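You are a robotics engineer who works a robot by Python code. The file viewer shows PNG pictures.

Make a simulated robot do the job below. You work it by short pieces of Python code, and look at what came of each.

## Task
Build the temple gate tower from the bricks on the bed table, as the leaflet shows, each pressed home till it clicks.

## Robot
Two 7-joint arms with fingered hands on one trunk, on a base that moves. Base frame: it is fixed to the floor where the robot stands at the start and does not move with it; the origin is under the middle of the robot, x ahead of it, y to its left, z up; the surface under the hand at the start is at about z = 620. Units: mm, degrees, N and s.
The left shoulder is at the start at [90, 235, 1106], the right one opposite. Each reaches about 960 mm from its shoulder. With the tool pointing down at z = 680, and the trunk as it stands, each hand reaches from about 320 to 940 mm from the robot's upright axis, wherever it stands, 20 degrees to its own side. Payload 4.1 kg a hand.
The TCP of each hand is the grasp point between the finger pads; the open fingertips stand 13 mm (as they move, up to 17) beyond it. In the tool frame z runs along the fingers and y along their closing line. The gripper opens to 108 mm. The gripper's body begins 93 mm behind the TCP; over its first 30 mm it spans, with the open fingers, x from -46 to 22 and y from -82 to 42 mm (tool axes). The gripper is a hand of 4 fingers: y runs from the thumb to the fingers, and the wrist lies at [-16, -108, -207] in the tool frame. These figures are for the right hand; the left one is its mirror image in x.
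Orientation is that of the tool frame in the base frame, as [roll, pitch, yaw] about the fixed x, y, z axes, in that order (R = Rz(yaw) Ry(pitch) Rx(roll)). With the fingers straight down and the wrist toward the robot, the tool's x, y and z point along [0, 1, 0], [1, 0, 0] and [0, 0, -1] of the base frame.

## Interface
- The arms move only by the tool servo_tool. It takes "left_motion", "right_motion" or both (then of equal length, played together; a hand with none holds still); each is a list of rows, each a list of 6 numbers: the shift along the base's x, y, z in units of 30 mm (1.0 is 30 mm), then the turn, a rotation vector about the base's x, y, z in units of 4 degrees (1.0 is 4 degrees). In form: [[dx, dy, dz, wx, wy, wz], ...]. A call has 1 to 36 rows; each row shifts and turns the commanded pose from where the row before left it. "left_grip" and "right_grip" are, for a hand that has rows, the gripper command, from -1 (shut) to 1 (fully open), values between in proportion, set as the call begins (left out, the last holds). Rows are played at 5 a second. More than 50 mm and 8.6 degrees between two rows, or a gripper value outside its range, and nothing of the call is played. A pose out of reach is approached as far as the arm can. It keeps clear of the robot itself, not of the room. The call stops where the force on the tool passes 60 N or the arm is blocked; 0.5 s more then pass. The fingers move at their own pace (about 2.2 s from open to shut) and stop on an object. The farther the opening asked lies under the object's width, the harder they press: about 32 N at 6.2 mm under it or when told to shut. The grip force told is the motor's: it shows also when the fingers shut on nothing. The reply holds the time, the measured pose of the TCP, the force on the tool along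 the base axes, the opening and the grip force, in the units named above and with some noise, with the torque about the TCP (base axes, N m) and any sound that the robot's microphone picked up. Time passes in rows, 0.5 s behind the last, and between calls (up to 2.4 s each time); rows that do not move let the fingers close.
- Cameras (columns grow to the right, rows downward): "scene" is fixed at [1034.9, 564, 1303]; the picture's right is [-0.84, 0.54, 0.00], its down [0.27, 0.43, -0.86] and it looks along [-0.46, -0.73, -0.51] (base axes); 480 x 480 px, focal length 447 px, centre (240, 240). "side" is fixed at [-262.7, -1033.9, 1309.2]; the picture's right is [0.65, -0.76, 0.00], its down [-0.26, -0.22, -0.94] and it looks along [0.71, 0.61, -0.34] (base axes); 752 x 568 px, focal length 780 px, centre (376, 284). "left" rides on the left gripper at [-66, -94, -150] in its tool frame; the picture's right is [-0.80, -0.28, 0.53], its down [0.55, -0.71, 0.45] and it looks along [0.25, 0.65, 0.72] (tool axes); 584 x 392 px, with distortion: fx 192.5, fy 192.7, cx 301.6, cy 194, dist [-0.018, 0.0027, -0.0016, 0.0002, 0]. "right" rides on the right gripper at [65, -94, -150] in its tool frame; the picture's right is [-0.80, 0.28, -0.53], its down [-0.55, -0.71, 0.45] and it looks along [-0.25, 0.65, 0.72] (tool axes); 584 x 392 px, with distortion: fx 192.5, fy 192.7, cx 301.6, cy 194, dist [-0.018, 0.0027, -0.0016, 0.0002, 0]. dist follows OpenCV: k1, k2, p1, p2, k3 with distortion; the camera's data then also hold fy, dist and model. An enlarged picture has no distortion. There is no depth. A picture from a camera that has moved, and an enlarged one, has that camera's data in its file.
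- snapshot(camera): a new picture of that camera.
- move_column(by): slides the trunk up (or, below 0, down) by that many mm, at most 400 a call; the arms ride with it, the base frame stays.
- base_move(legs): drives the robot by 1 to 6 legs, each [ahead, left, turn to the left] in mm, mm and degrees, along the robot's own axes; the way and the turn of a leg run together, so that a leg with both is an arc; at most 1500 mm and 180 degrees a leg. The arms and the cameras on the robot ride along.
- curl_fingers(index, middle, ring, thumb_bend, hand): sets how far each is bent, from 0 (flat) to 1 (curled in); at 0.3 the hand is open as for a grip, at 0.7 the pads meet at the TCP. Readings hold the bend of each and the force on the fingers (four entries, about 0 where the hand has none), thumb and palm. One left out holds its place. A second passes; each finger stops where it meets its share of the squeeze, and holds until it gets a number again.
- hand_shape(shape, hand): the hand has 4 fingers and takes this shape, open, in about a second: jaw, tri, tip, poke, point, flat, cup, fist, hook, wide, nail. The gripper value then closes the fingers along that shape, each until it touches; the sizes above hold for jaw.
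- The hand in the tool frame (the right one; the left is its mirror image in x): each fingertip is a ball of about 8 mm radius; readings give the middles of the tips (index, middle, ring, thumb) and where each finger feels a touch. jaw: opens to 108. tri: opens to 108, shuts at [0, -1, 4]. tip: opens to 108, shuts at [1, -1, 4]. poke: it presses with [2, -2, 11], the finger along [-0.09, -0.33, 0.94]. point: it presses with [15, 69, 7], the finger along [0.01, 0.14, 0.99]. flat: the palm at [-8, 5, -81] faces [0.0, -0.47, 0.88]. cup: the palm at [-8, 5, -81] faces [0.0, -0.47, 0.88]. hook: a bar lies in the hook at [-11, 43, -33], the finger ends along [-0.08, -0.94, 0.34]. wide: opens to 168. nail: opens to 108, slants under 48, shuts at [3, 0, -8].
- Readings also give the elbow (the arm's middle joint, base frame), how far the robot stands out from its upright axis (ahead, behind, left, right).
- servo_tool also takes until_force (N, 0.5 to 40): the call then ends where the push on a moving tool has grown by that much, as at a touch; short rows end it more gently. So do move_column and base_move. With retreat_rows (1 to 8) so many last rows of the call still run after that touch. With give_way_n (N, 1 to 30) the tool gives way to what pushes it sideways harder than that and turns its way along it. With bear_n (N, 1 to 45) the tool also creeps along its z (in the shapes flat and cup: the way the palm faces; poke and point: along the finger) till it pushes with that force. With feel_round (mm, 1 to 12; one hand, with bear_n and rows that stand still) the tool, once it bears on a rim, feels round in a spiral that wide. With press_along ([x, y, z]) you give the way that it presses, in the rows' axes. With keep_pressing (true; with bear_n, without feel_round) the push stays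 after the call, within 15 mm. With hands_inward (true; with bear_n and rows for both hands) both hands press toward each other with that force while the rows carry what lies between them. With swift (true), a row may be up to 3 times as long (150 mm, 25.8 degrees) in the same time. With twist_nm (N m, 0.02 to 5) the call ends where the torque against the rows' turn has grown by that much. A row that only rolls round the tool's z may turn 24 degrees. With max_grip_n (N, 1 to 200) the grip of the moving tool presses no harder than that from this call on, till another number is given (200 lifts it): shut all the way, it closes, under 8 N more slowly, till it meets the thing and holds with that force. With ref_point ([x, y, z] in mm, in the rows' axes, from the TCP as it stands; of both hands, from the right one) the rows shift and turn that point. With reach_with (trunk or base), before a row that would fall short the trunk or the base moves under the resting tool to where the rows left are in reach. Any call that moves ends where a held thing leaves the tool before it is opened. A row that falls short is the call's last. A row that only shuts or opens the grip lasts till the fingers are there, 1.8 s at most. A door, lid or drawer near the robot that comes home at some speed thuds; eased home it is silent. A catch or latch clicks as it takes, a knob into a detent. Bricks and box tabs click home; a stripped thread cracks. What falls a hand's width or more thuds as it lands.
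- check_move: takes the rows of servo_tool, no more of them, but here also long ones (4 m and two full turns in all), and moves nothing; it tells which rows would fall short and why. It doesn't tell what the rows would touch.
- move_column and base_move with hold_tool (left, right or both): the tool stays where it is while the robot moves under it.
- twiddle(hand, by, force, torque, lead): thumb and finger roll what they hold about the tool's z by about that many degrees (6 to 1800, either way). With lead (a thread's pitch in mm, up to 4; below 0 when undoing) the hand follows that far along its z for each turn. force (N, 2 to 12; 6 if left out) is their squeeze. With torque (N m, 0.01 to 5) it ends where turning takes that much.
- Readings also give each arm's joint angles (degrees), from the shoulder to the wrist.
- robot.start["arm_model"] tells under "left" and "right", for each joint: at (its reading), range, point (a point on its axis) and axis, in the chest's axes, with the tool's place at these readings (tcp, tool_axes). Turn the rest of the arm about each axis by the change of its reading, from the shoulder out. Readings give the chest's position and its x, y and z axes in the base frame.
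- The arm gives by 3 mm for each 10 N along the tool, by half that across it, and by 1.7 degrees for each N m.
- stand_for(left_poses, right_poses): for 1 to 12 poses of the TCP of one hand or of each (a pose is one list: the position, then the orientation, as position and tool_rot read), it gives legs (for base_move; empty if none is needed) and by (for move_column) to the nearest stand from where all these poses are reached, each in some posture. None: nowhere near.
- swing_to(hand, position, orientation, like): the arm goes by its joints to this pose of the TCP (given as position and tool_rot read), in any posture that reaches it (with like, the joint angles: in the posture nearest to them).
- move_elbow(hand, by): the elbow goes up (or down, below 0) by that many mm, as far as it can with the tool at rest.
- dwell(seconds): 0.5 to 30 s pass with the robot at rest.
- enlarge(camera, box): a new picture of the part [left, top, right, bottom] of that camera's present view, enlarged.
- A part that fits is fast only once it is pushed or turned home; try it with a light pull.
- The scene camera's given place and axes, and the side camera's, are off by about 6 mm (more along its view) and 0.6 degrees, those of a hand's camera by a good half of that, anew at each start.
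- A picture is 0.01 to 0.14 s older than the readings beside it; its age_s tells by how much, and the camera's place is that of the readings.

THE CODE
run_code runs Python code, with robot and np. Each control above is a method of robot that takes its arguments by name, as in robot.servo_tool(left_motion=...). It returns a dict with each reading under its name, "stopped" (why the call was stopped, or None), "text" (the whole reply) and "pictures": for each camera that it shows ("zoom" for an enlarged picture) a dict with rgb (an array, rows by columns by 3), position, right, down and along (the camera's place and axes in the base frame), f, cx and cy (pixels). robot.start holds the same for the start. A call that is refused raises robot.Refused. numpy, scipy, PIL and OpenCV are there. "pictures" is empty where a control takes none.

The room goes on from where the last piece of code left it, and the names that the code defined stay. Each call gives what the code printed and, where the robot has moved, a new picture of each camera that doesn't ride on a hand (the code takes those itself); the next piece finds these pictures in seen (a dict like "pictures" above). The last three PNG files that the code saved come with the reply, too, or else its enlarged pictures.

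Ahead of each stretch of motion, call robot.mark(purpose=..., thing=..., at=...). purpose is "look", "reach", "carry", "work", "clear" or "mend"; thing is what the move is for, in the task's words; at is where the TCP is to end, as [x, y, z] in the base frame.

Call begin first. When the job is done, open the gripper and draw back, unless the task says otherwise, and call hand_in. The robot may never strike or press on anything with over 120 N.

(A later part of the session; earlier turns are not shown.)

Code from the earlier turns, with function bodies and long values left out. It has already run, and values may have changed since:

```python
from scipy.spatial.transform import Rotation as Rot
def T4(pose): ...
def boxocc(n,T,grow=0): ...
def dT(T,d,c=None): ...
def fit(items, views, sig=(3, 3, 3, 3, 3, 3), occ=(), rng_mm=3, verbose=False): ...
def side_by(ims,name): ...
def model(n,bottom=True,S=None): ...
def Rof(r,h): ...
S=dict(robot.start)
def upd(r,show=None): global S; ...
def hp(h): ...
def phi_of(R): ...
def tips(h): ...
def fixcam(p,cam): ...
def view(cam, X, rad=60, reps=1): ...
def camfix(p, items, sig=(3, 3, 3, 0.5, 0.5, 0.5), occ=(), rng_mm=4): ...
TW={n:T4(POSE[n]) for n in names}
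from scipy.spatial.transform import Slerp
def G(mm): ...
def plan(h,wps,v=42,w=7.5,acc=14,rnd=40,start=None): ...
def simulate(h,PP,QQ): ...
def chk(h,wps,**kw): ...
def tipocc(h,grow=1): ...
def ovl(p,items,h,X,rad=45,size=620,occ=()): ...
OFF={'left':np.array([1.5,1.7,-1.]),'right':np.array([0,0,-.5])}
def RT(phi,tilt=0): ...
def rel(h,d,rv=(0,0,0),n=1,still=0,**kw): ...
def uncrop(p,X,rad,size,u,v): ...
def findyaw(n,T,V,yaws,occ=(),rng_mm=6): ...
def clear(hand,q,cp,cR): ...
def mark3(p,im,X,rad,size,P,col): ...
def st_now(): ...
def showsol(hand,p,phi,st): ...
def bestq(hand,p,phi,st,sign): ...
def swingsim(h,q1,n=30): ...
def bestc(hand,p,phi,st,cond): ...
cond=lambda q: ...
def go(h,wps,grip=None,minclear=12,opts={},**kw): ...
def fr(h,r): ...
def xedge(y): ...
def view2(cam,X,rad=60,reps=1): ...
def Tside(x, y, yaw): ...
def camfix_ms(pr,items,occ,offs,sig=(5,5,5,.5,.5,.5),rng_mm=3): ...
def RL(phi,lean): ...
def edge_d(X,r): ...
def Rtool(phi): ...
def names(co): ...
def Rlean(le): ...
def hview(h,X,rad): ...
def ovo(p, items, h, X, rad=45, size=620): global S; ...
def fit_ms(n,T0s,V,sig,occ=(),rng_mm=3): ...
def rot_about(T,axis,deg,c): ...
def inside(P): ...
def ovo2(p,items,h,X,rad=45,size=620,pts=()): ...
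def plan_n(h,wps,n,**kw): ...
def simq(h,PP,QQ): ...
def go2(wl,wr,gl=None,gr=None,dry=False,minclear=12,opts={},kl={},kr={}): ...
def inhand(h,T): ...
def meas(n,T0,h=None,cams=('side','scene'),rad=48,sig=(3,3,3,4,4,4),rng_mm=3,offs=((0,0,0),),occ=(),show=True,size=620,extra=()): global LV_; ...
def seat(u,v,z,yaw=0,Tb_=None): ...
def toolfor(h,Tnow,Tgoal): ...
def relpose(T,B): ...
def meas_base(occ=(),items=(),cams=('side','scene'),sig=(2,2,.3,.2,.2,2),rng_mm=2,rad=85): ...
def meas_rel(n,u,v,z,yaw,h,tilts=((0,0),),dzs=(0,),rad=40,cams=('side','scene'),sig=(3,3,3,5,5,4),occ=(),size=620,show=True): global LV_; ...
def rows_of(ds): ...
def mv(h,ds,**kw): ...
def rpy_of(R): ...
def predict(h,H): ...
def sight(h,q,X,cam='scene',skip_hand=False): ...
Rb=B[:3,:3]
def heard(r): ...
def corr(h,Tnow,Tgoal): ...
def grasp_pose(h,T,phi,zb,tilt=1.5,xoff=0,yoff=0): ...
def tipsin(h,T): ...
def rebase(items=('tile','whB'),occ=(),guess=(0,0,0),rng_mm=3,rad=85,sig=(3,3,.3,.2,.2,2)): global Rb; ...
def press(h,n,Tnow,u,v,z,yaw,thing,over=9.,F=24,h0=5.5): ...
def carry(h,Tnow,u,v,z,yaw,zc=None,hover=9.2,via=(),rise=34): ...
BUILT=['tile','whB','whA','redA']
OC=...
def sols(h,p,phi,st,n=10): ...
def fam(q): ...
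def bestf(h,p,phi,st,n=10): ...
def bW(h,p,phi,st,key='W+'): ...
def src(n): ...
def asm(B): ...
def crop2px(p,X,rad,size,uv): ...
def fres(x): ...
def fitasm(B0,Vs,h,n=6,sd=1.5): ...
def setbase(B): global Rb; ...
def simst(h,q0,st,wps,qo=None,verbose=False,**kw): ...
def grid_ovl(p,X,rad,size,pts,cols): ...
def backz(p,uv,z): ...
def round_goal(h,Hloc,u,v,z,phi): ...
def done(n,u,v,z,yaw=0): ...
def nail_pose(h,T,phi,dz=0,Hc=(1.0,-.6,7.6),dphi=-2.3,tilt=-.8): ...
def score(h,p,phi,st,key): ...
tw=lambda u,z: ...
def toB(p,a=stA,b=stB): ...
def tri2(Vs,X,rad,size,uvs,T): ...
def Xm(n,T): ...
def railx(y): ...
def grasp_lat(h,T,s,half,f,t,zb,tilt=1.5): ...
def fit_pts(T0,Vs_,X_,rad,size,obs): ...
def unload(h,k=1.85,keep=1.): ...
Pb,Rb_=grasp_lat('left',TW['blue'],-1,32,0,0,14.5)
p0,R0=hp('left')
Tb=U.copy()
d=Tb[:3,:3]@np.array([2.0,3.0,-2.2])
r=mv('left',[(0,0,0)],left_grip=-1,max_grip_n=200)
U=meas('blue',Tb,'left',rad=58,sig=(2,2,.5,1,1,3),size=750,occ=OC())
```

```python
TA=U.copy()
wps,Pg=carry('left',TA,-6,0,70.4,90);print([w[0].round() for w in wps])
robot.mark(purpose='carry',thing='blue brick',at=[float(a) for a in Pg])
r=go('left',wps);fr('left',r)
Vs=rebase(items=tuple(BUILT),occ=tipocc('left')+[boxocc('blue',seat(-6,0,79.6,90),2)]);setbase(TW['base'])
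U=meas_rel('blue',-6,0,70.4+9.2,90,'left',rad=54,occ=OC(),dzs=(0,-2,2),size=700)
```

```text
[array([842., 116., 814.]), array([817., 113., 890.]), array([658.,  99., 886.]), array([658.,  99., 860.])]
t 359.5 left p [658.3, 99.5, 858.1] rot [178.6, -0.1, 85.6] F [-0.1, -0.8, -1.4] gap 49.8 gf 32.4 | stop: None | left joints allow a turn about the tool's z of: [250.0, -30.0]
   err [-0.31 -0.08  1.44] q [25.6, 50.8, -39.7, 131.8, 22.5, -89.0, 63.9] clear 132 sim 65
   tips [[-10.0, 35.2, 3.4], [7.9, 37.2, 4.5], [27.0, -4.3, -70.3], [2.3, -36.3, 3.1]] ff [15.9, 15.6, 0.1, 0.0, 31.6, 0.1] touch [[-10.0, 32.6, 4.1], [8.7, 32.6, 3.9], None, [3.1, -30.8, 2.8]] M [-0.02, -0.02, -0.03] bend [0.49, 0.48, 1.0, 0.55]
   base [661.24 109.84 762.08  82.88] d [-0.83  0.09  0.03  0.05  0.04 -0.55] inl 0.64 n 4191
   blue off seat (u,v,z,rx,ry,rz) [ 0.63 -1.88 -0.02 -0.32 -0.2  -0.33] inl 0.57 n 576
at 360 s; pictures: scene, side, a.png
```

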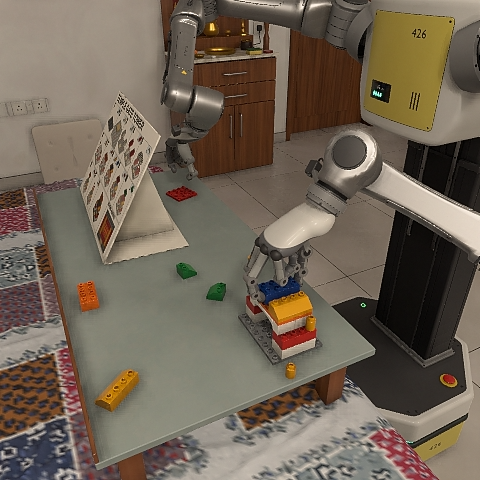

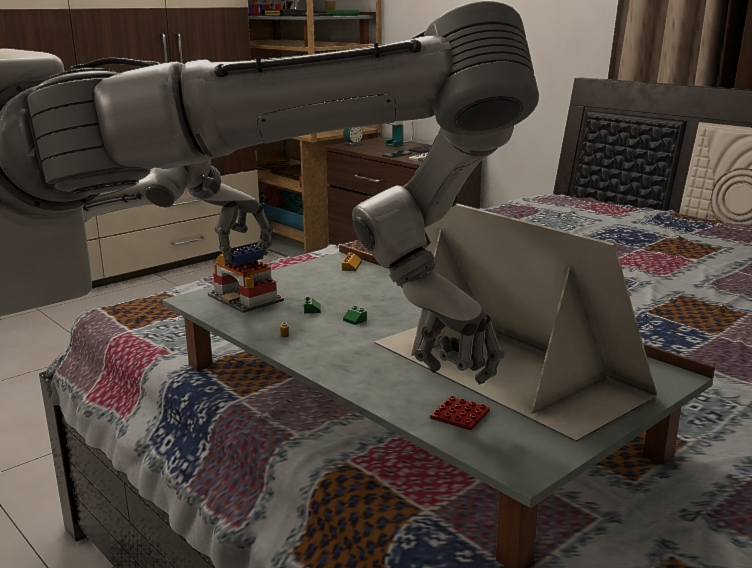

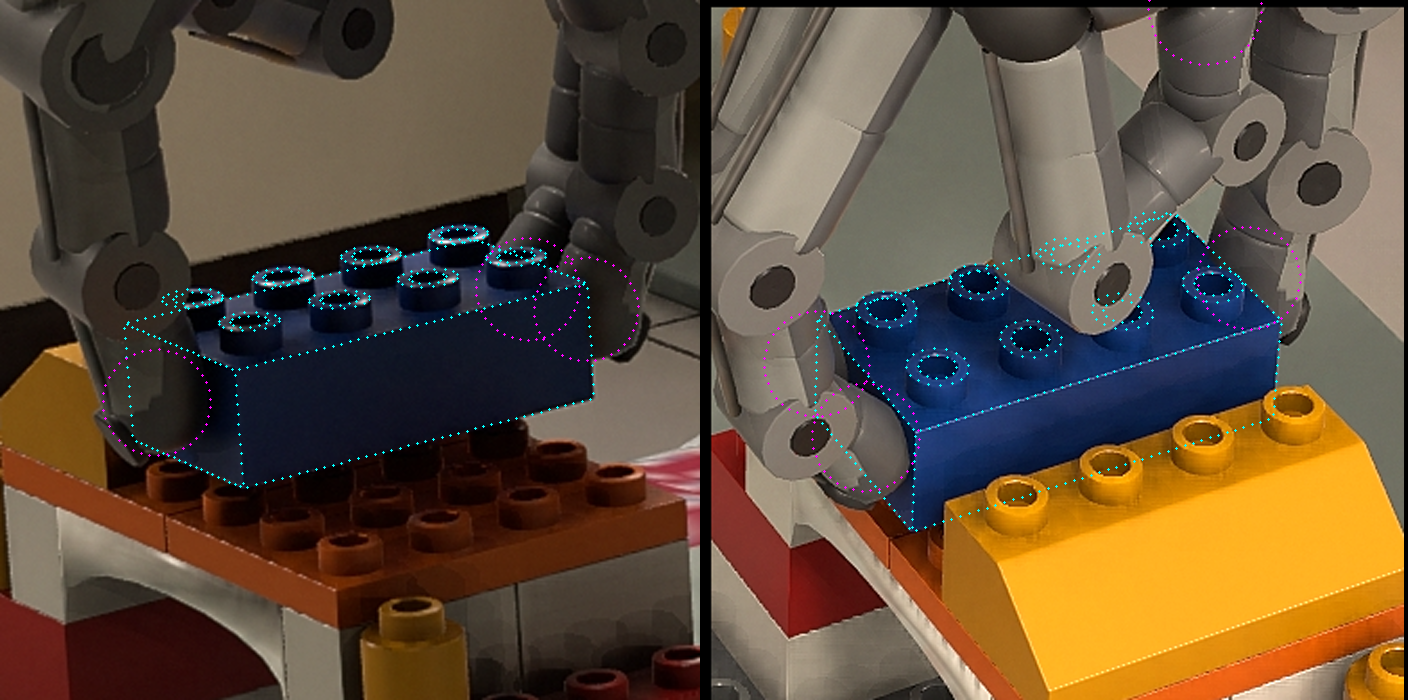

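```python
r=press('left','blue',U,-.15,0,70.4,90,'blue brick',over=16,F=38,h0=6.2)
U=meas_rel('blue',0,0,70.4,90,'left',rad=54,occ=OC(),dzs=(0,3.3),size=700);tipsin('left',U)
```

```text
t 361.3 left p [658.6, 105.6, 848.0] rot [177.9, -0.1, 86.1] F [-2.3, 4.8, 28.0] gap 50.6 gf 32.4 | stop: None | left joints allow a turn about the tool's z of: [250.0, -40.0] heard: click
   tips [[-10.0, 35.2, 3.4], [8.9, 36.8, 3.7], [27.0, -4.3, -70.3], [3.4, -36.8, 2.3]] ff [15.6, 16.4, 0.0, 0.0, 35.0, 0.0] touch [[-10.3, 31.3, 3.8], [8.4, 31.7, 2.9], None, [2.6, -32.2, 2.7]] M [0.05, 0.0, -0.04] bend [0.49, 0.49, 1.0, 0.55]
   ['heard: click']
   blue off seat (u,v,z,rx,ry,rz) [-0.42  0.54 -0.05  0.02  0.06  0.15] inl 0.56 n 484
   tips in part [[-35.6, 10.7, 12.9], [-36.2, -8.2, 12.7], [37.0, 1.2, 11.3]]
at 361 s; pictures: scene, side, a.png
```

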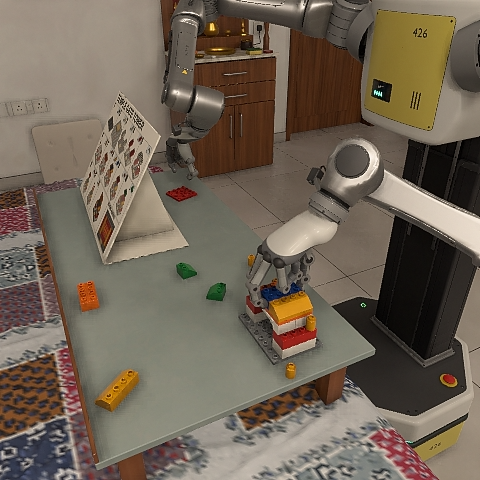

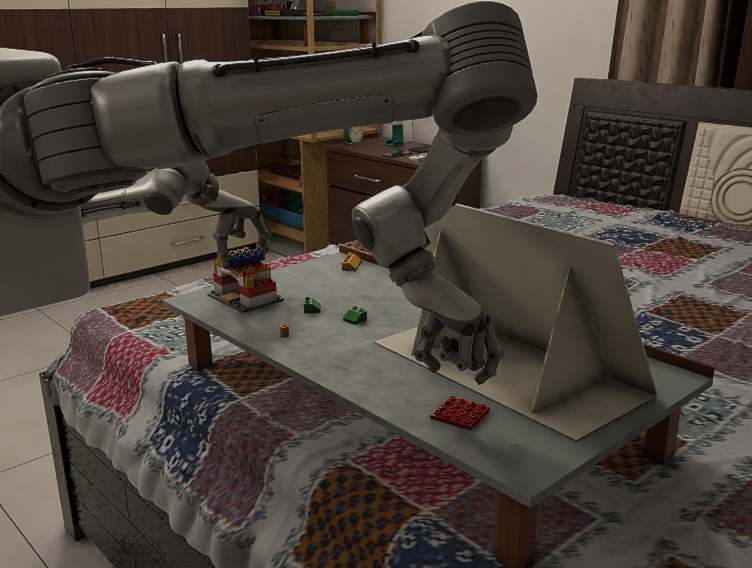

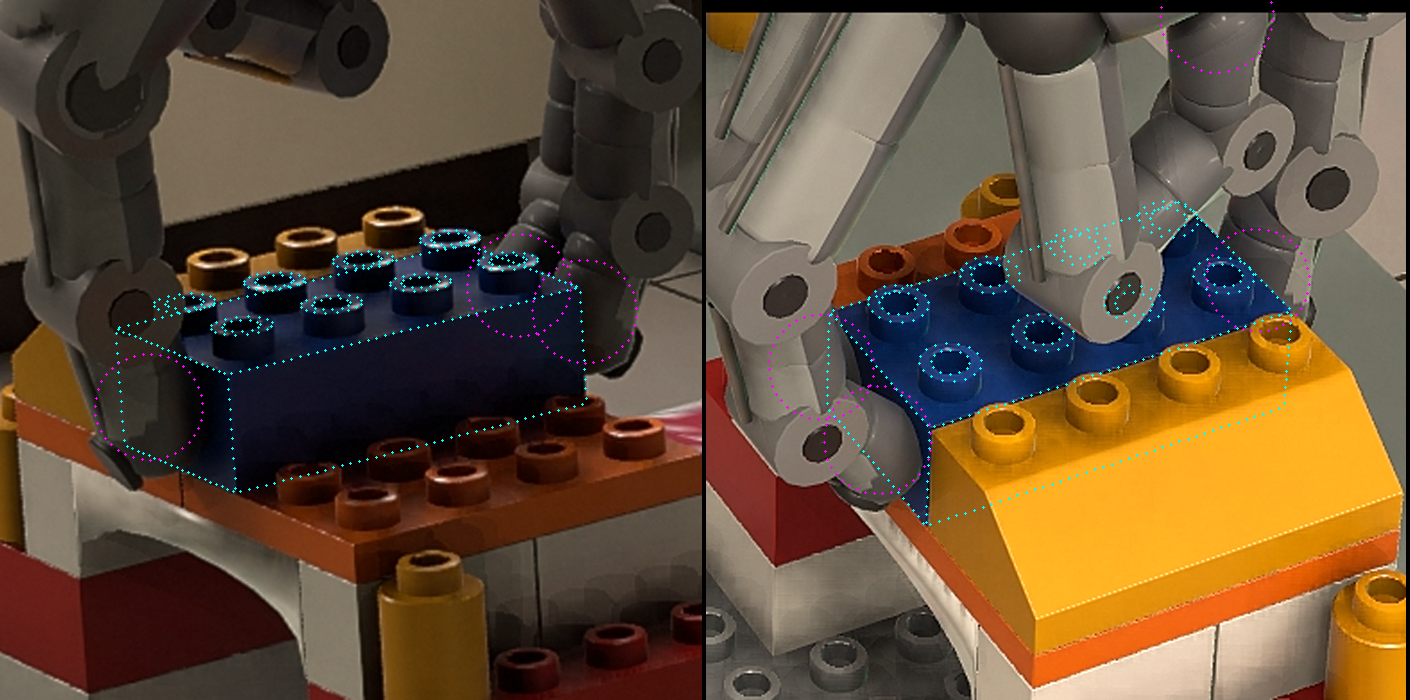

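```python
done('blue',0,0,70.4,90)
robot.mark(purpose='clear',thing='blue brick',at=[float(a) for a in hp('left')[0]+[0,0,40]])
unload('left',k=1.8)
r=mv('left',[(0,0,0)],left_grip=G(71));fr('left',r)
Ty=TW['yelB'];Py,Ry=grasp_lat('left',Ty,1,32,4.7,1.5,12.5);Py=Py-2.5*Ty[:3,0];print(Py,phi_of(Ry))
p0,R0=hp('left')
robot.mark(purpose='reach',thing='second yellow slope',at=[float(a) for a in Py])
r=go('left',[(p0+[0,0,44],None),(np.r_[Py[:2]+[-90,4],880],Ry),(Py+[0,0,52],Ry),(Py+[0,0,19],Ry)],rnd=30);fr('left',r)
U=meas('yelB',Ty,'left',rad=60,sig=(2,2,.1,.1,.1,2),size=750)
```

```text
t 362.3 left p [656.3, 106.8, 849.8] rot [178.6, 0.2, 86.2] F [0.2, 0.1, -0.1] gap 50.2 gf 32.4 | stop: None | left joints allow a turn about the tool's z of: [250.0, -40.0]
t 363.8 left p [656.1, 107.1, 849.8] rot [178.7, 0.1, 86.1] F [0.4, 0.1, -0.2] gap 73.3 gf 0.1 | stop: None | left joints allow a turn about the tool's z of: [250.0, -40.0]
   tips [[-9.1, 44.2, 3.7], [9.8, 44.6, 4.5], [27.1, -7.8, -60.8], [5.1, -43.8, 3.1]] ff [0.1, 0.1, 0.0, 0.0, 0.0, 0.0] touch None M [0.01, 0.02, 0.02] bend [0.43, 0.43, 0.96, 0.43]
[937.97  80.99 778.92] 35.09346622920117
t 367.5 left p [939.5, 78.7, 796.9] rot [178.6, -0.3, 125.2] F [-0.1, 0.5, -0.4] gap 71.6 gf 0.1 | stop: None | left joints allow a turn about the tool's z of: [90.0, -20.0]
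   err [-1.53  2.29  1.02] q [57.5, 22.7, -48.2, 52.3, 18.3, -77.0, 80.1] clear 76 sim 76
   tips [[-8.7, 42.3, 3.7], [9.4, 43.4, 3.9], [26.4, -7.3, -59.8], [5.0, -43.8, 3.1]] ff [0.1, 0.0, 0.1, 0.1, 0.0, 0.0] touch None M [0.0, 0.02, 0.02] bend [0.43, 0.44, 0.95, 0.43]
   yelB at [942.47  82.22 762.03] rpy [-0.  -0.1 30.2] inl 0.73 n 428
   tips in part [[40.7, -6.2, 31.5], [40.2, 11.9, 31.4], [-46.2, -0.1, 30.2]]
at 368 s; pictures: scene, side, a.png
```

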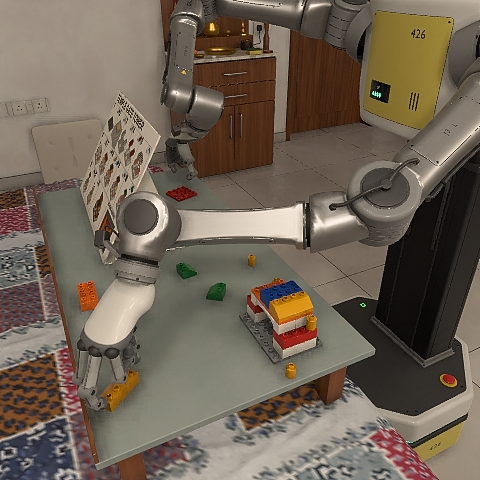

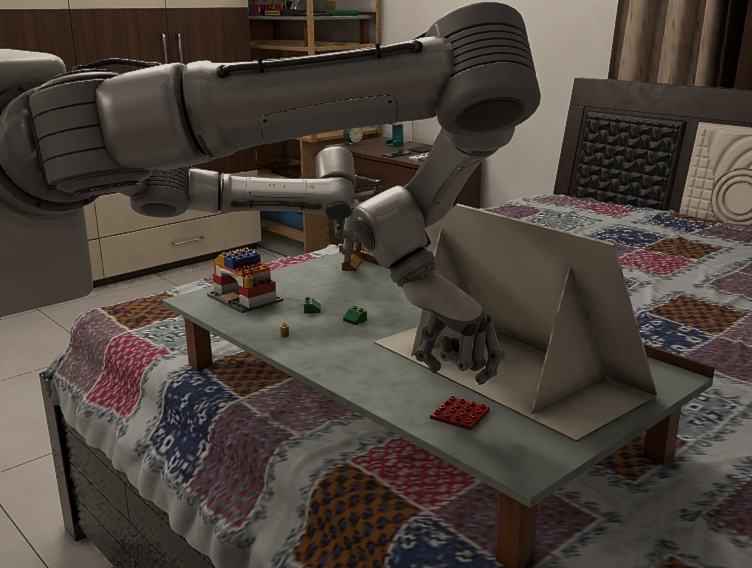

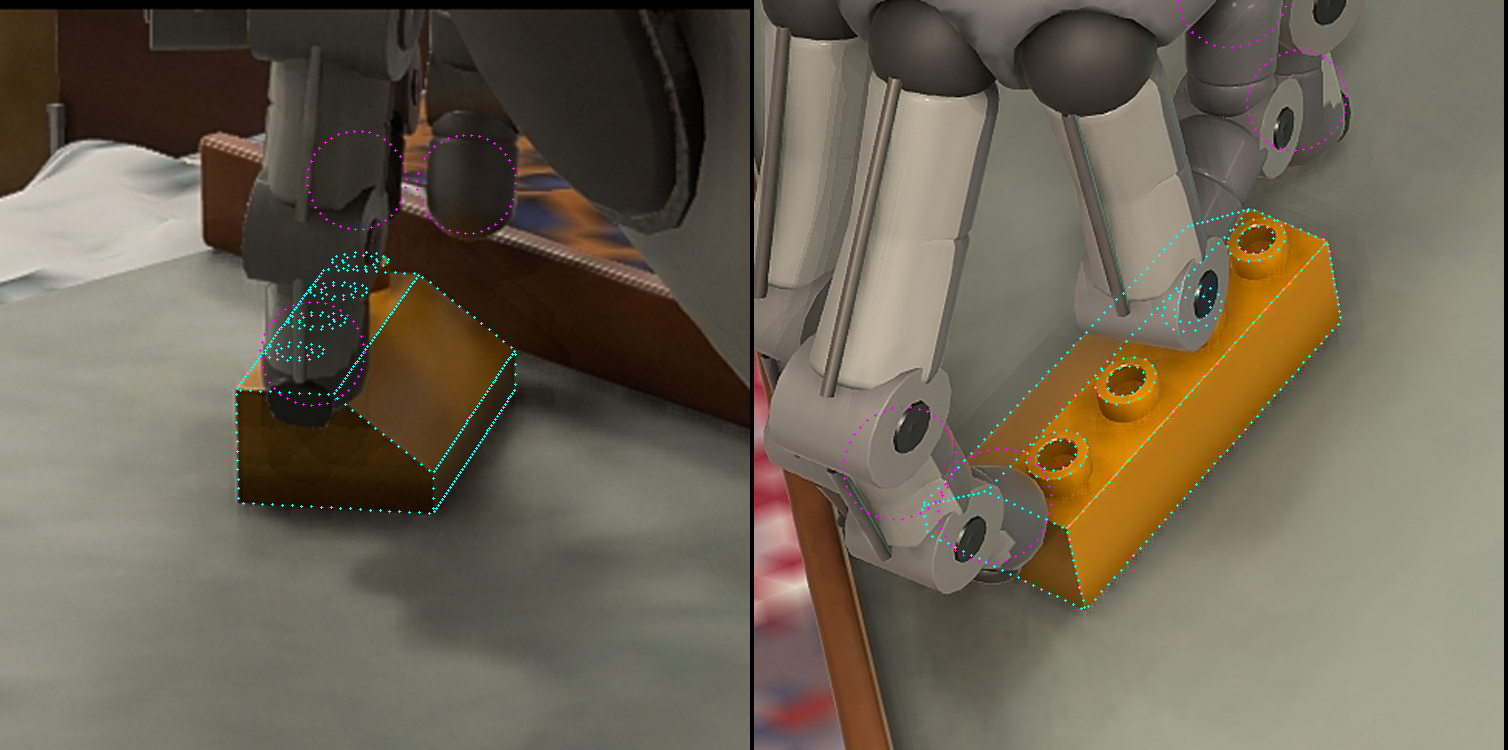

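```python
d=Ty[:3,:3]@np.array([-.8,1.2,-3.5]);ax=hp('left')[1][:,0]
r=mv('left',[tuple(d)+tuple(ax*.8),(0,0,-4),(0,0,-4),(0,0,-3),(0,0,-2.2),(0,0,-1.6)],until_force=4);fr('left',r)
U=meas('yelB',Ty,'left',rad=60,sig=(2,2,.1,.1,.1,2),size=750)
```

```text
t 369.1 left p [937.6, 80.0, 778.1] rot [179.3, -0.1, 125.2] F [0.2, 0.4, -0.2] gap 71.6 gf 0.2 | stop: None | left joints allow a turn about the tool's z of: [80.0, -20.0]
   tips [[-8.7, 42.3, 3.7], [9.4, 43.4, 3.9], [26.4, -7.3, -59.8], [5.0, -43.8, 3.1]] ff [0.0, 0.1, 0.1, 0.0, 0.0, 0.0] touch None M [-0.03, -0.01, 0.01] bend [0.43, 0.44, 0.95, 0.43]
   yelB at [942.25  82.07 762.04] rpy [-0.  -0.1 30.3] inl 0.59 n 305
   tips in part [[39.9, -4.2, 12.2], [39.5, 14.0, 12.1], [-47.0, 2.1, 11.9]]
at 369 s; pictures: scene, side, a.png
```

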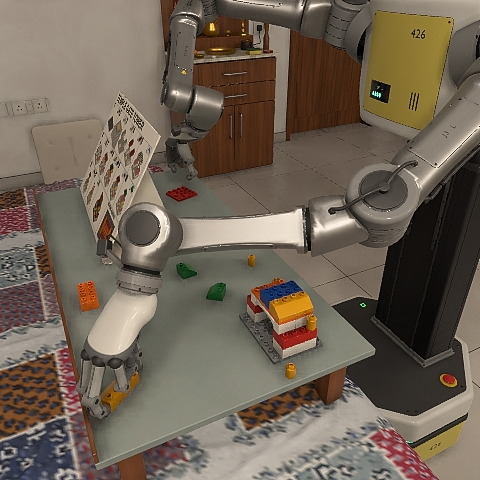

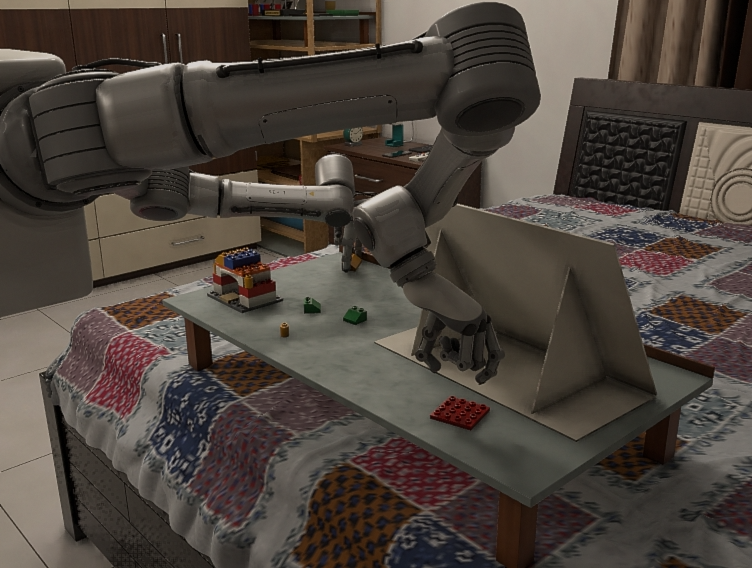

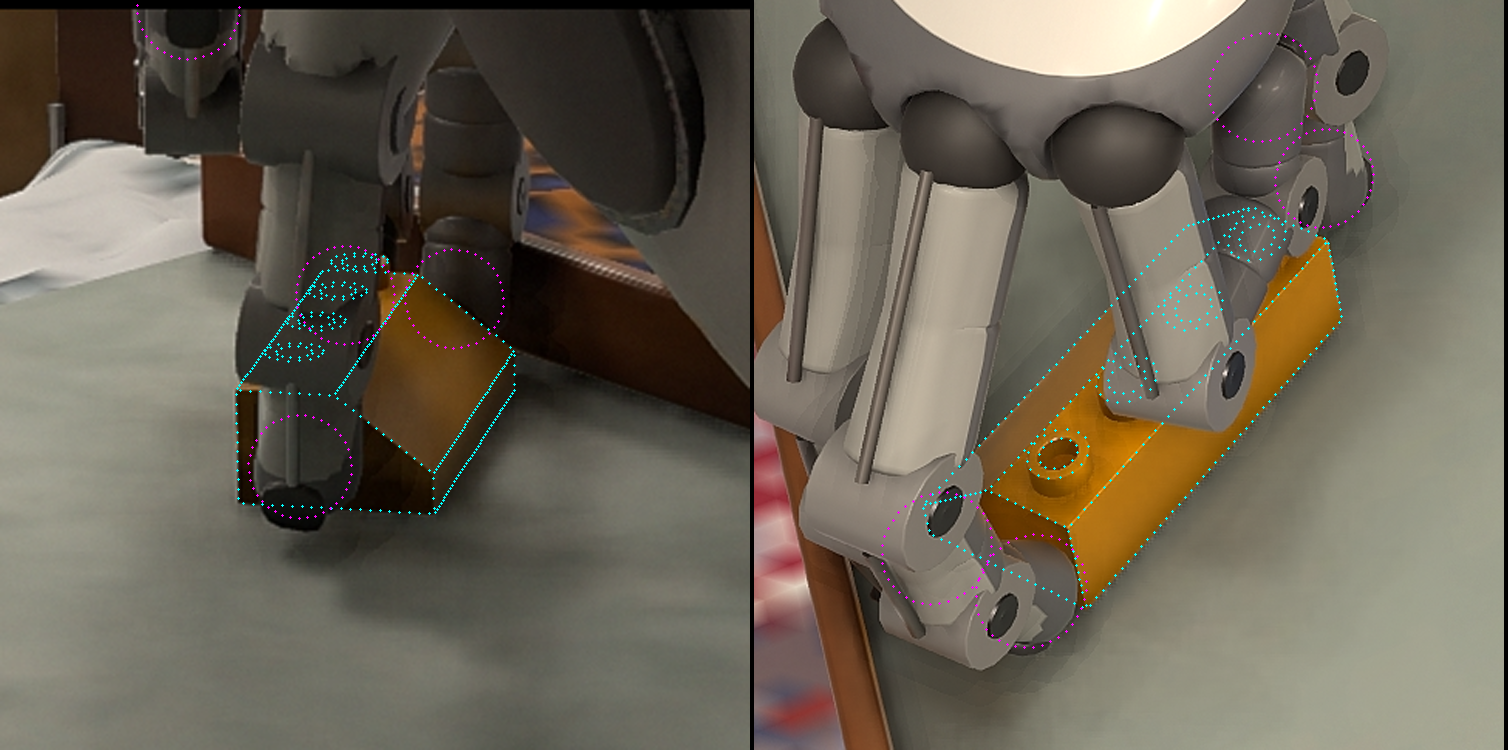

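```python
d=Ty[:3,:3]@np.array([0,.6,-1.2])
r=mv('left',[tuple(d),(0,0,0)],left_grip=-1,max_grip_n=8);fr('left',r)
r=upd(robot.dwell(seconds=.5),'left');fr('left',r)
U=meas('yelB',U,'left',rad=60,sig=(3,3,.5,1,1,3),size=750,offs=((0,0,0),tuple(-2.5*Ty[:3,0])))
```

```text
t 370.0 left p [937.1, 81.0, 777.5] rot [179.4, -0.1, 125.2] F [0.2, -1.0, -0.3] gap 61.9 gf 5.8 | stop: None | left joints allow a turn about the tool's z of: [80.0, -20.0]
   tips [[-10.0, 35.1, 4.0], [8.2, 38.3, 3.7], [26.4, -7.3, -59.8], [4.1, -40.9, 3.7]] ff [1.0, 0.1, 0.1, 0.0, 1.1, 0.0] touch [[-9.5, 29.1, 4.3], None, None, [4.8, -34.0, 3.1]] M [-0.02, -0.03, 0.02] bend [0.49, 0.48, 0.95, 0.45]
t 370.5 left p [937.2, 81.0, 777.5] rot [179.4, -0.1, 125.2] F [0.6, -0.2, 0.9] gap 59.1 gf 8.0 | stop: None | 
   tips [[-9.4, 36.2, 4.6], [9.1, 36.7, 4.3], [27.1, -8.4, -63.7], [3.6, -39.1, 3.4]] ff [3.4, 3.7, 0.1, 0.1, 7.0, 0.0] touch [[-9.2, 29.6, 3.2], [10.3, 31.6, 4.0], None, [2.8, -32.3, 3.4]] M [-0.01, -0.02, 0.0] bend [0.49, 0.48, 0.97, 0.48]
   yelB at [940.06  80.22 762.22] rpy [ 0.4  0.1 31.6] inl 0.56 n 272
   tips in part [[36.8, -4.6, 10.6], [36.1, 13.9, 10.8], [-39.2, 3.6, 10.8]]
at 370 s; pictures: scene, side, a.png
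```

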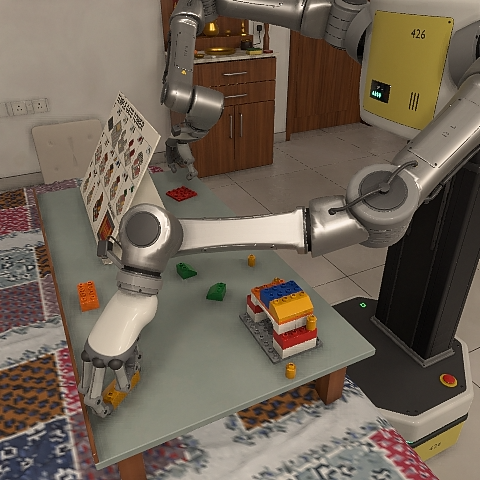

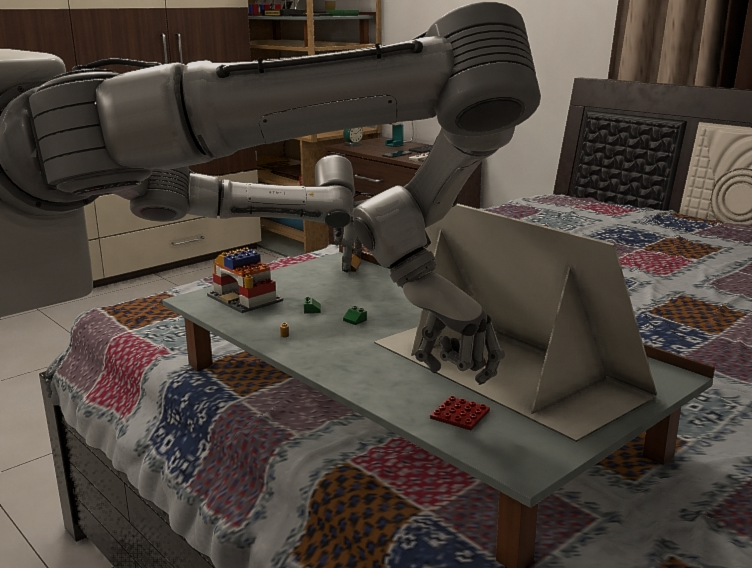

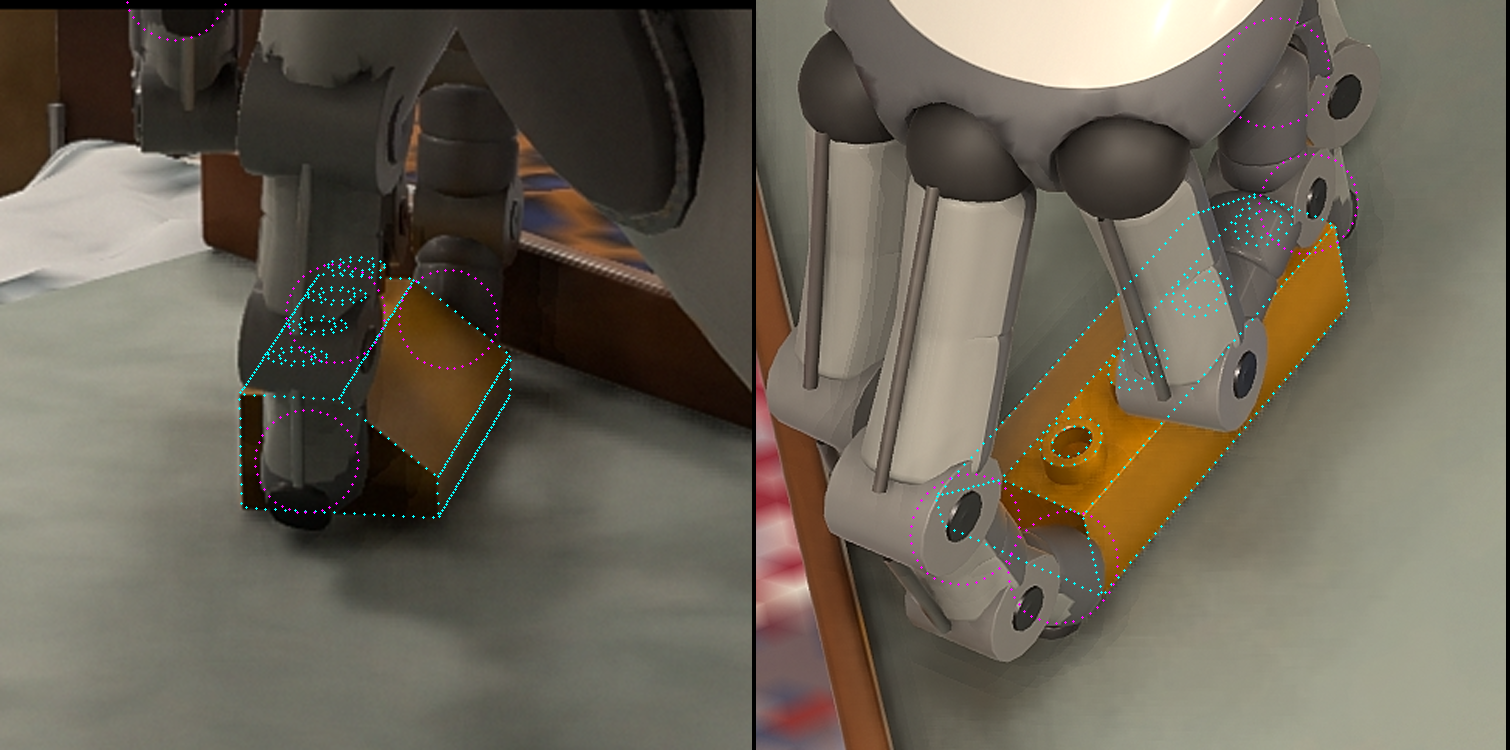

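```python
TA=U.copy()
robot.mark(purpose='carry',thing='second yellow slope',at=[float(a) for a in seat(-32,0,70.4)[:3,3]+[0,0,14]])
d=np.array([-14.,-3,20])
r=mv('left',[(-1,0,5),(-5,-1,9),(-8,-2,6)],left_grip=G(53),max_grip_n=8);fr('left',r)
T1=TA.copy();T1[:3,3]+=d
U=meas('yelB',T1,'left',rad=60,sig=(3,3,3,4,4,3),size=750,offs=((0,0,0),(0,0,-2.5)))
print(relpose(U,T1))
```

```text
t 371.6 left p [922.7, 78.0, 797.8] rot [179.3, -0.1, 125.2] F [0.8, -0.6, 0.5] gap 58.5 gf 8.3 | stop: None | left joints allow a turn about the tool's z of: [100.0, -30.0]
   tips [[-9.4, 36.2, 4.6], [9.1, 36.7, 4.3], [26.8, -3.5, -70.7], [3.6, -39.1, 3.4]] ff [3.5, 4.0, 0.1, 0.0, 7.8, 0.0] touch [[-9.4, 30.2, 3.9], [9.7, 31.2, 4.8], None, [3.6, -33.4, 2.9]] M [0.03, 0.02, -0.02] bend [0.49, 0.48, 1.0, 0.48]
   yelB at [925.08  76.76 782.28] rpy [ 0.7  0.2 31.5] inl 0.62 n 275
   tips in part [[37.4, -4.3, 10.9], [36.7, 14.2, 11.0], [-38.6, 3.8, 10.9]]
[-1.08  0.12  0.06  0.37  0.02 -0.07]
at 372 s; pictures: scene, side, a.png
```

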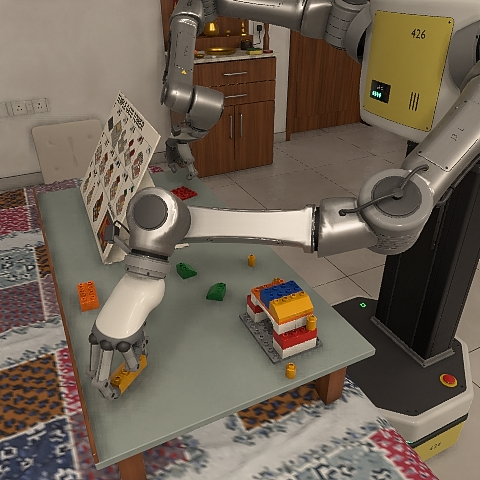

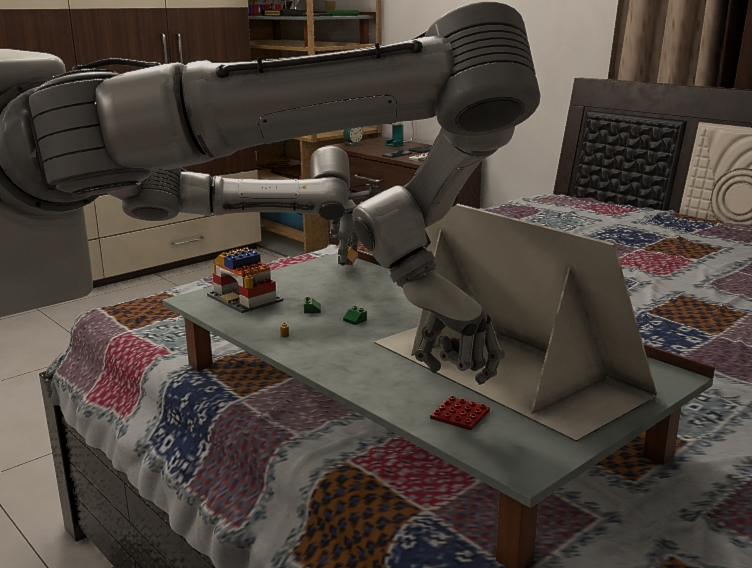

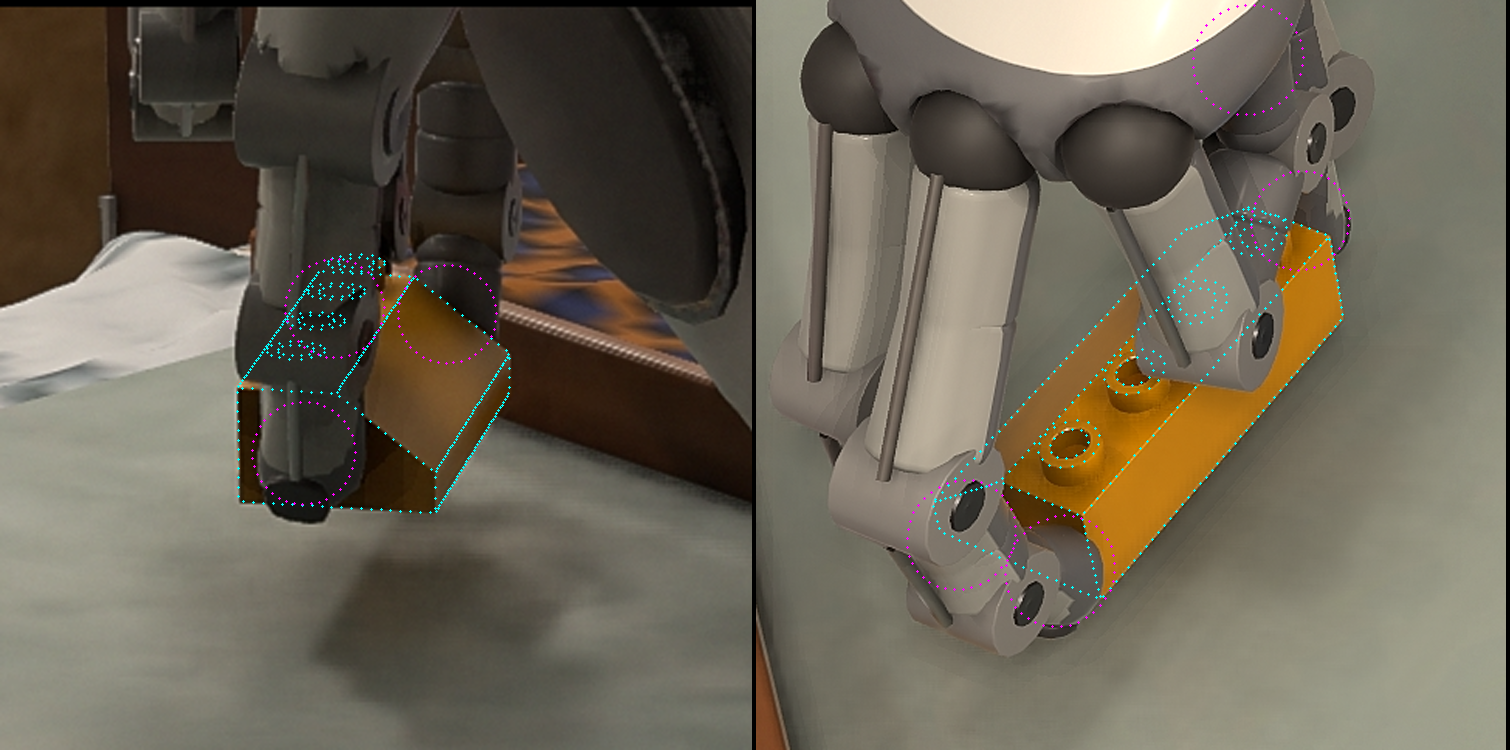

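```python
TA=U.copy();p0,R0=hp('left')
Pg,Rg=toolfor('left',TA,seat(-41,0,70.4+9.2,-90));print(Pg,phi_of(Rg))
sl=Slerp([0,1],Rot.from_matrix([R0,Rg]))
wps=[(np.r_[Pg[:2]+[120,2],Pg[2]+22],sl(.7).as_matrix()),(np.r_[Pg[:2],Pg[2]+24],Rg),(Pg,Rg)]
robot.mark(purpose='carry',thing='second yellow slope',at=[float(a) for a in Pg])
r=go('left',wps,acc=11);fr('left',r)
Vs=rebase(items=tuple(BUILT),occ=tipocc('left')+[boxocc('yelB',seat(-41,0,79.6,-90),2)]);setbase(TW['base'])
U=meas_rel('yelB',-41,0,70.4+9.2,-90,'left',rad=54,occ=OC(),dzs=(0,-2,2),size=700);tipsin('left',U)
```

```text
[655.52  70.52 857.13] -3.403830204544295
t 374.3 left p [654.8, 69.9, 859.6] rot [179.1, 0.7, 86.4] F [-0.3, -1.1, 5.0] gap 54.1 gf 7.7 | stop: None | left joints allow a turn about the tool's z of: [250.0, -30.0]
   err [ 0.72  0.62 -2.47] q [29.2, 47.9, -43.8, 131.2, 21.6, -92.0, 67.9] clear 130 sim 73
   tips [[-10.0, 30.6, 4.4], [9.5, 35.8, 3.9], [26.8, -5.4, -65.4], [3.8, -37.8, 3.5]] ff [2.6, 3.5, 0.0, 0.0, 4.7, 0.0] touch [[-4.2, 29.9, 6.9], [9.1, 28.9, 4.4], None, [3.9, -33.5, 2.7]] M [-0.05, -0.04, -0.01] bend [0.52, 0.5, 0.98, 0.49]
   base [658.96 110.66 762.07  82.96] d [-2.28  0.82  0.02  0.04  0.05  0.08] inl 0.65 n 4461
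   yelB off seat (u,v,z,rx,ry,rz) [-2.37 -0.59 -0.08  0.36 -1.81 -0.32] inl 0.26 n 243
   tips in part [[32.9, -3.7, 14.0], [36.8, 16.1, 13.7], [-36.3, 5.6, 12.9]]
at 374 s; pictures: scene, side, a.png
```

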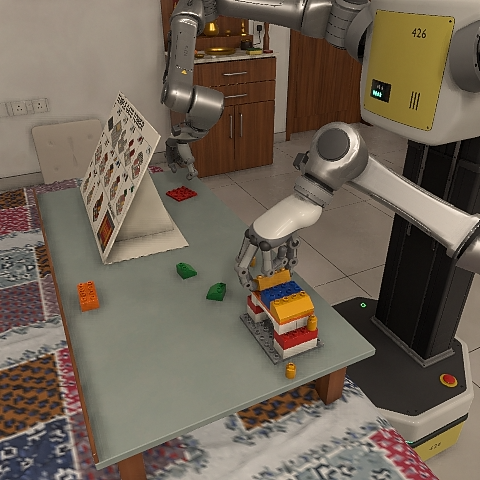

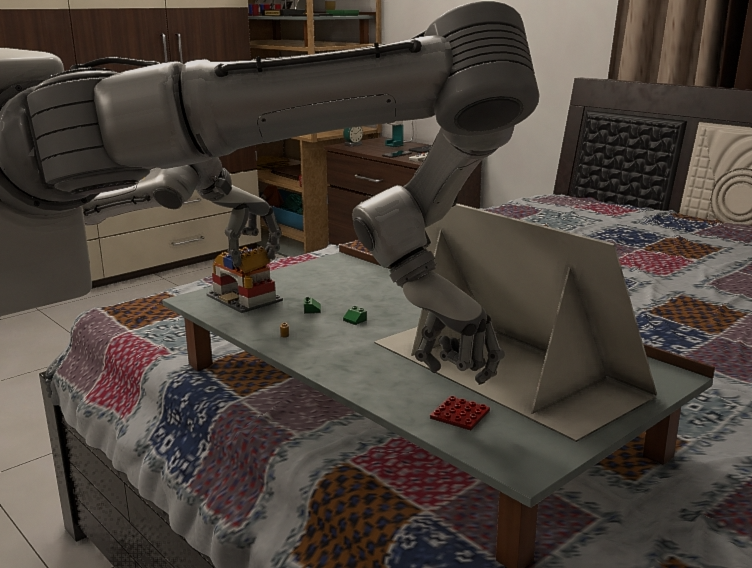

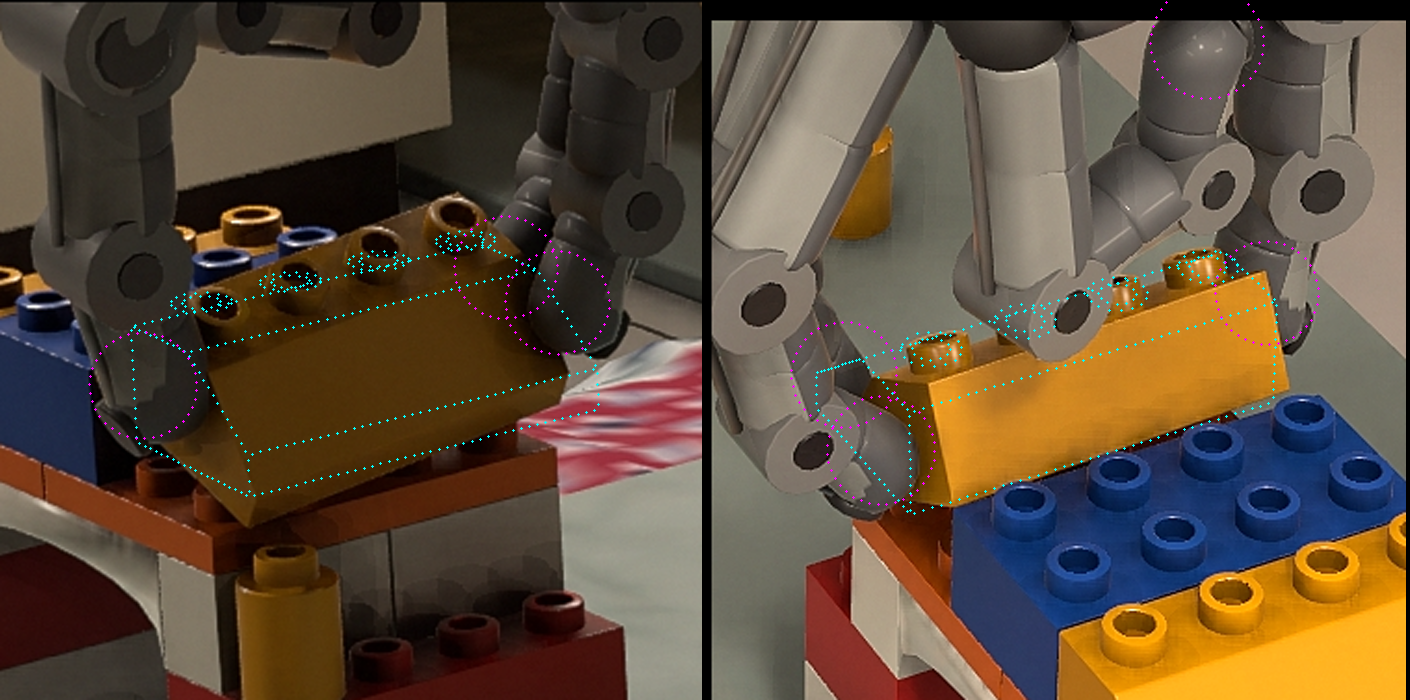

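```python
Tg=seat(-41,0,70.4+9.2,-90);X=Tg[:3,3]+[0,0,10]
Vs=[view2(c,X,55) for c in('side','scene')]
Xq=Tg[:3,3]+[0,0,19.2*.6]
T1=fit_pts(Tg,LV_,Xq,54,700,[(0,(-32,-16,0),(250,527)),(0,(-32,-16,6.4),(265,498)),(0,(32,-16,6.4),(569,375)),(0,(32,16,19.2),(460,196)),(1,(32,16,19.2),(930-706,381)),(1,(-32,16,19.2),(1265-706,271)),(1,(-32,16,0),(1290-706,387)),(1,(32,16,0),(951-706,502))])
U=T1
for it in range(2):
    Ts,d,info=fit([('yelB',U)],Vs,sig=(3,3,3,4,4,4),occ=OC()+tipocc('left'));U=Ts[0];print(d.round(1),info)
print(relpose(U@T4([0,0,0,90]),seat(-32,0,70.4)),'(u,v,z)')
tipsin('left',U)
cs=np.array([[a,b,0] for a in(-32,32) for b in(-16,16)])@U[:3,:3].T+U[:3,3];print(((cs-TW['base'][:3,3])@Rb).round(1))
side_by([ovo(p,[('yelB',U)],'left',X,52,700) for p in Vs],'a.png')
```

```text
res [ 0.3  0.6 -0.8  0.1  0.9 -0.2 -0.3 -0.4 -0.4  0.1  0.4 -0.7 -0.1 -0.1  0.1  0.7]
[ 0.7  1.8  0.3  2.8 -0.1  0.1] {'n': 451, 'med': 0.11531623309821257, 'inl': 0.6193078324225865}
[ 0.   0.1 -0.   0.1  0.   0. ] {'n': 454, 'med': 0.08396720974031888, 'inl': 0.6159420289855072}
[ -0.83  -2.53  10.02  -4.03 -27.99   8.86] (u,v,z)
   tips in part [[29.7, -11.2, 18.3], [36.1, 5.7, 9.3], [-37.6, 6.5, 13.3]]
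[[-50.7  27.   70.9]
 [-22.7  31.3  85.9]
 [-42.9 -36.4  74.9]
 [-15.  -32.1  89.9]]
at 374 s; pictures: a.png
```

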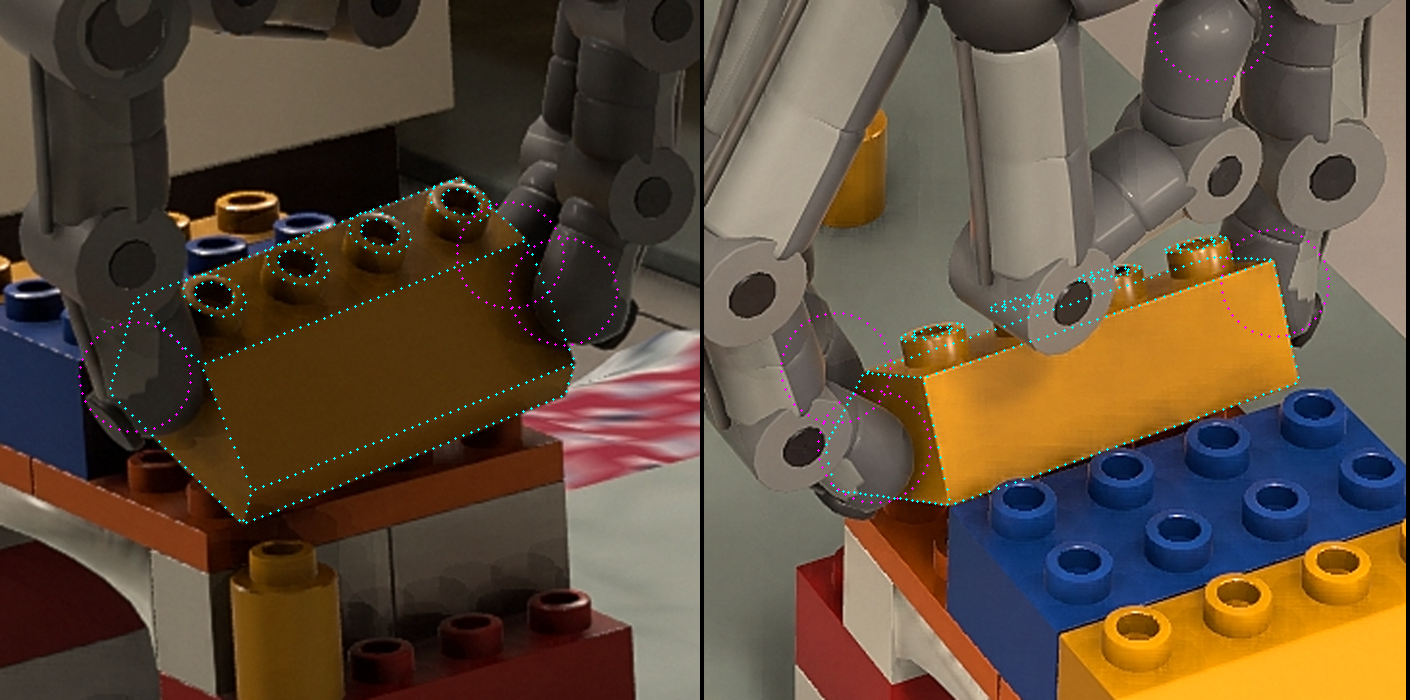

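```python
p0,R0=hp('left')
def hand_pts(h,P,R):
    s=1 if h=='left' else -1
    L=np.array([[27*s,15,-39,8],[37*s,15,-39,8],[17*s,15,-39,8],[27*s,-8,-42,8],[37*s,-8,-42,8]]+[list(t)+[8] for t in np.array(S[h+'_fingertips'])[[0,1,3]]])
    return ((L[:,:3]@R.T+P+OFF[h]-TW['base'][:3,3])@Rb).round(1)
for extra in (0,6):
    Tgoal=rot_about(seat(-34,0,70.4+8,-90),Rb[:,1],extra+1e-9,seat(-34,0,80)[:3,3])
    Pg,Rg=toolfor('left',U,Tgoal);print(Pg-p0,np.round(rpy_of(Rg),1));print(hand_pts('left',Pg,Rg))
    chk('left',[(p0+[0,-4,6],None),(Pg,Rg)],v=6,w=5,acc=4,rnd=3)
```

```text
[-1.38  7.69 -0.84] [-179.2   28.9   79. ]
[[  9.2 -18.4 117. ]
 [ 17.9 -19.  112.2]
 [  0.5 -17.8 121.8]
 [ 12.4   4.4 119.9]
 [ 21.1   3.8 115.1]
 [-45.2 -29.7  96.7]
 [-28.3 -36.1  87.7]
 [-27.5  37.6  91.7]]
9 rows {'clear': 98, 'margin': 13, 'ok': True, 'other': 314, 'q': array([ 16.,  54., -26., 127.,  48., -60.,  58.])}
every row is in reach
left fingertips at the last pose, as now bent (base frame): [[682.0, 61.0, 857.0], [690.0, 78.0, 848.0], [660.0, 133.0, 900.0], [618.0, 87.0, 852.0]]
[-1.17  9.35 -1.14] [-179.7   34.9   78.7]
[[ 12.8 -18.4 112.3]
 [ 21.  -19.  106.6]
 [  4.7 -17.8 118. ]
 [ 16.3   4.4 114.8]
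 [ 24.5   3.8 109.1]
 [-43.4 -29.7  97.8]
 [-27.5 -36.1  87. ]
 [-26.3  37.6  90.9]]
10 rows {'clear': 88, 'margin': 13, 'ok': True, 'other': 314, 'q': array([ 14.,  55., -24., 125.,  53., -54.,  56.])}
every row is in reach
left fingertips at the last pose, as now bent (base frame): [[682.0, 63.0, 858.0], [690.0, 79.0, 847.0], [660.0, 139.0, 894.0], [618.0, 89.0, 852.0]]
at 374 s; pictures: scene, side
```

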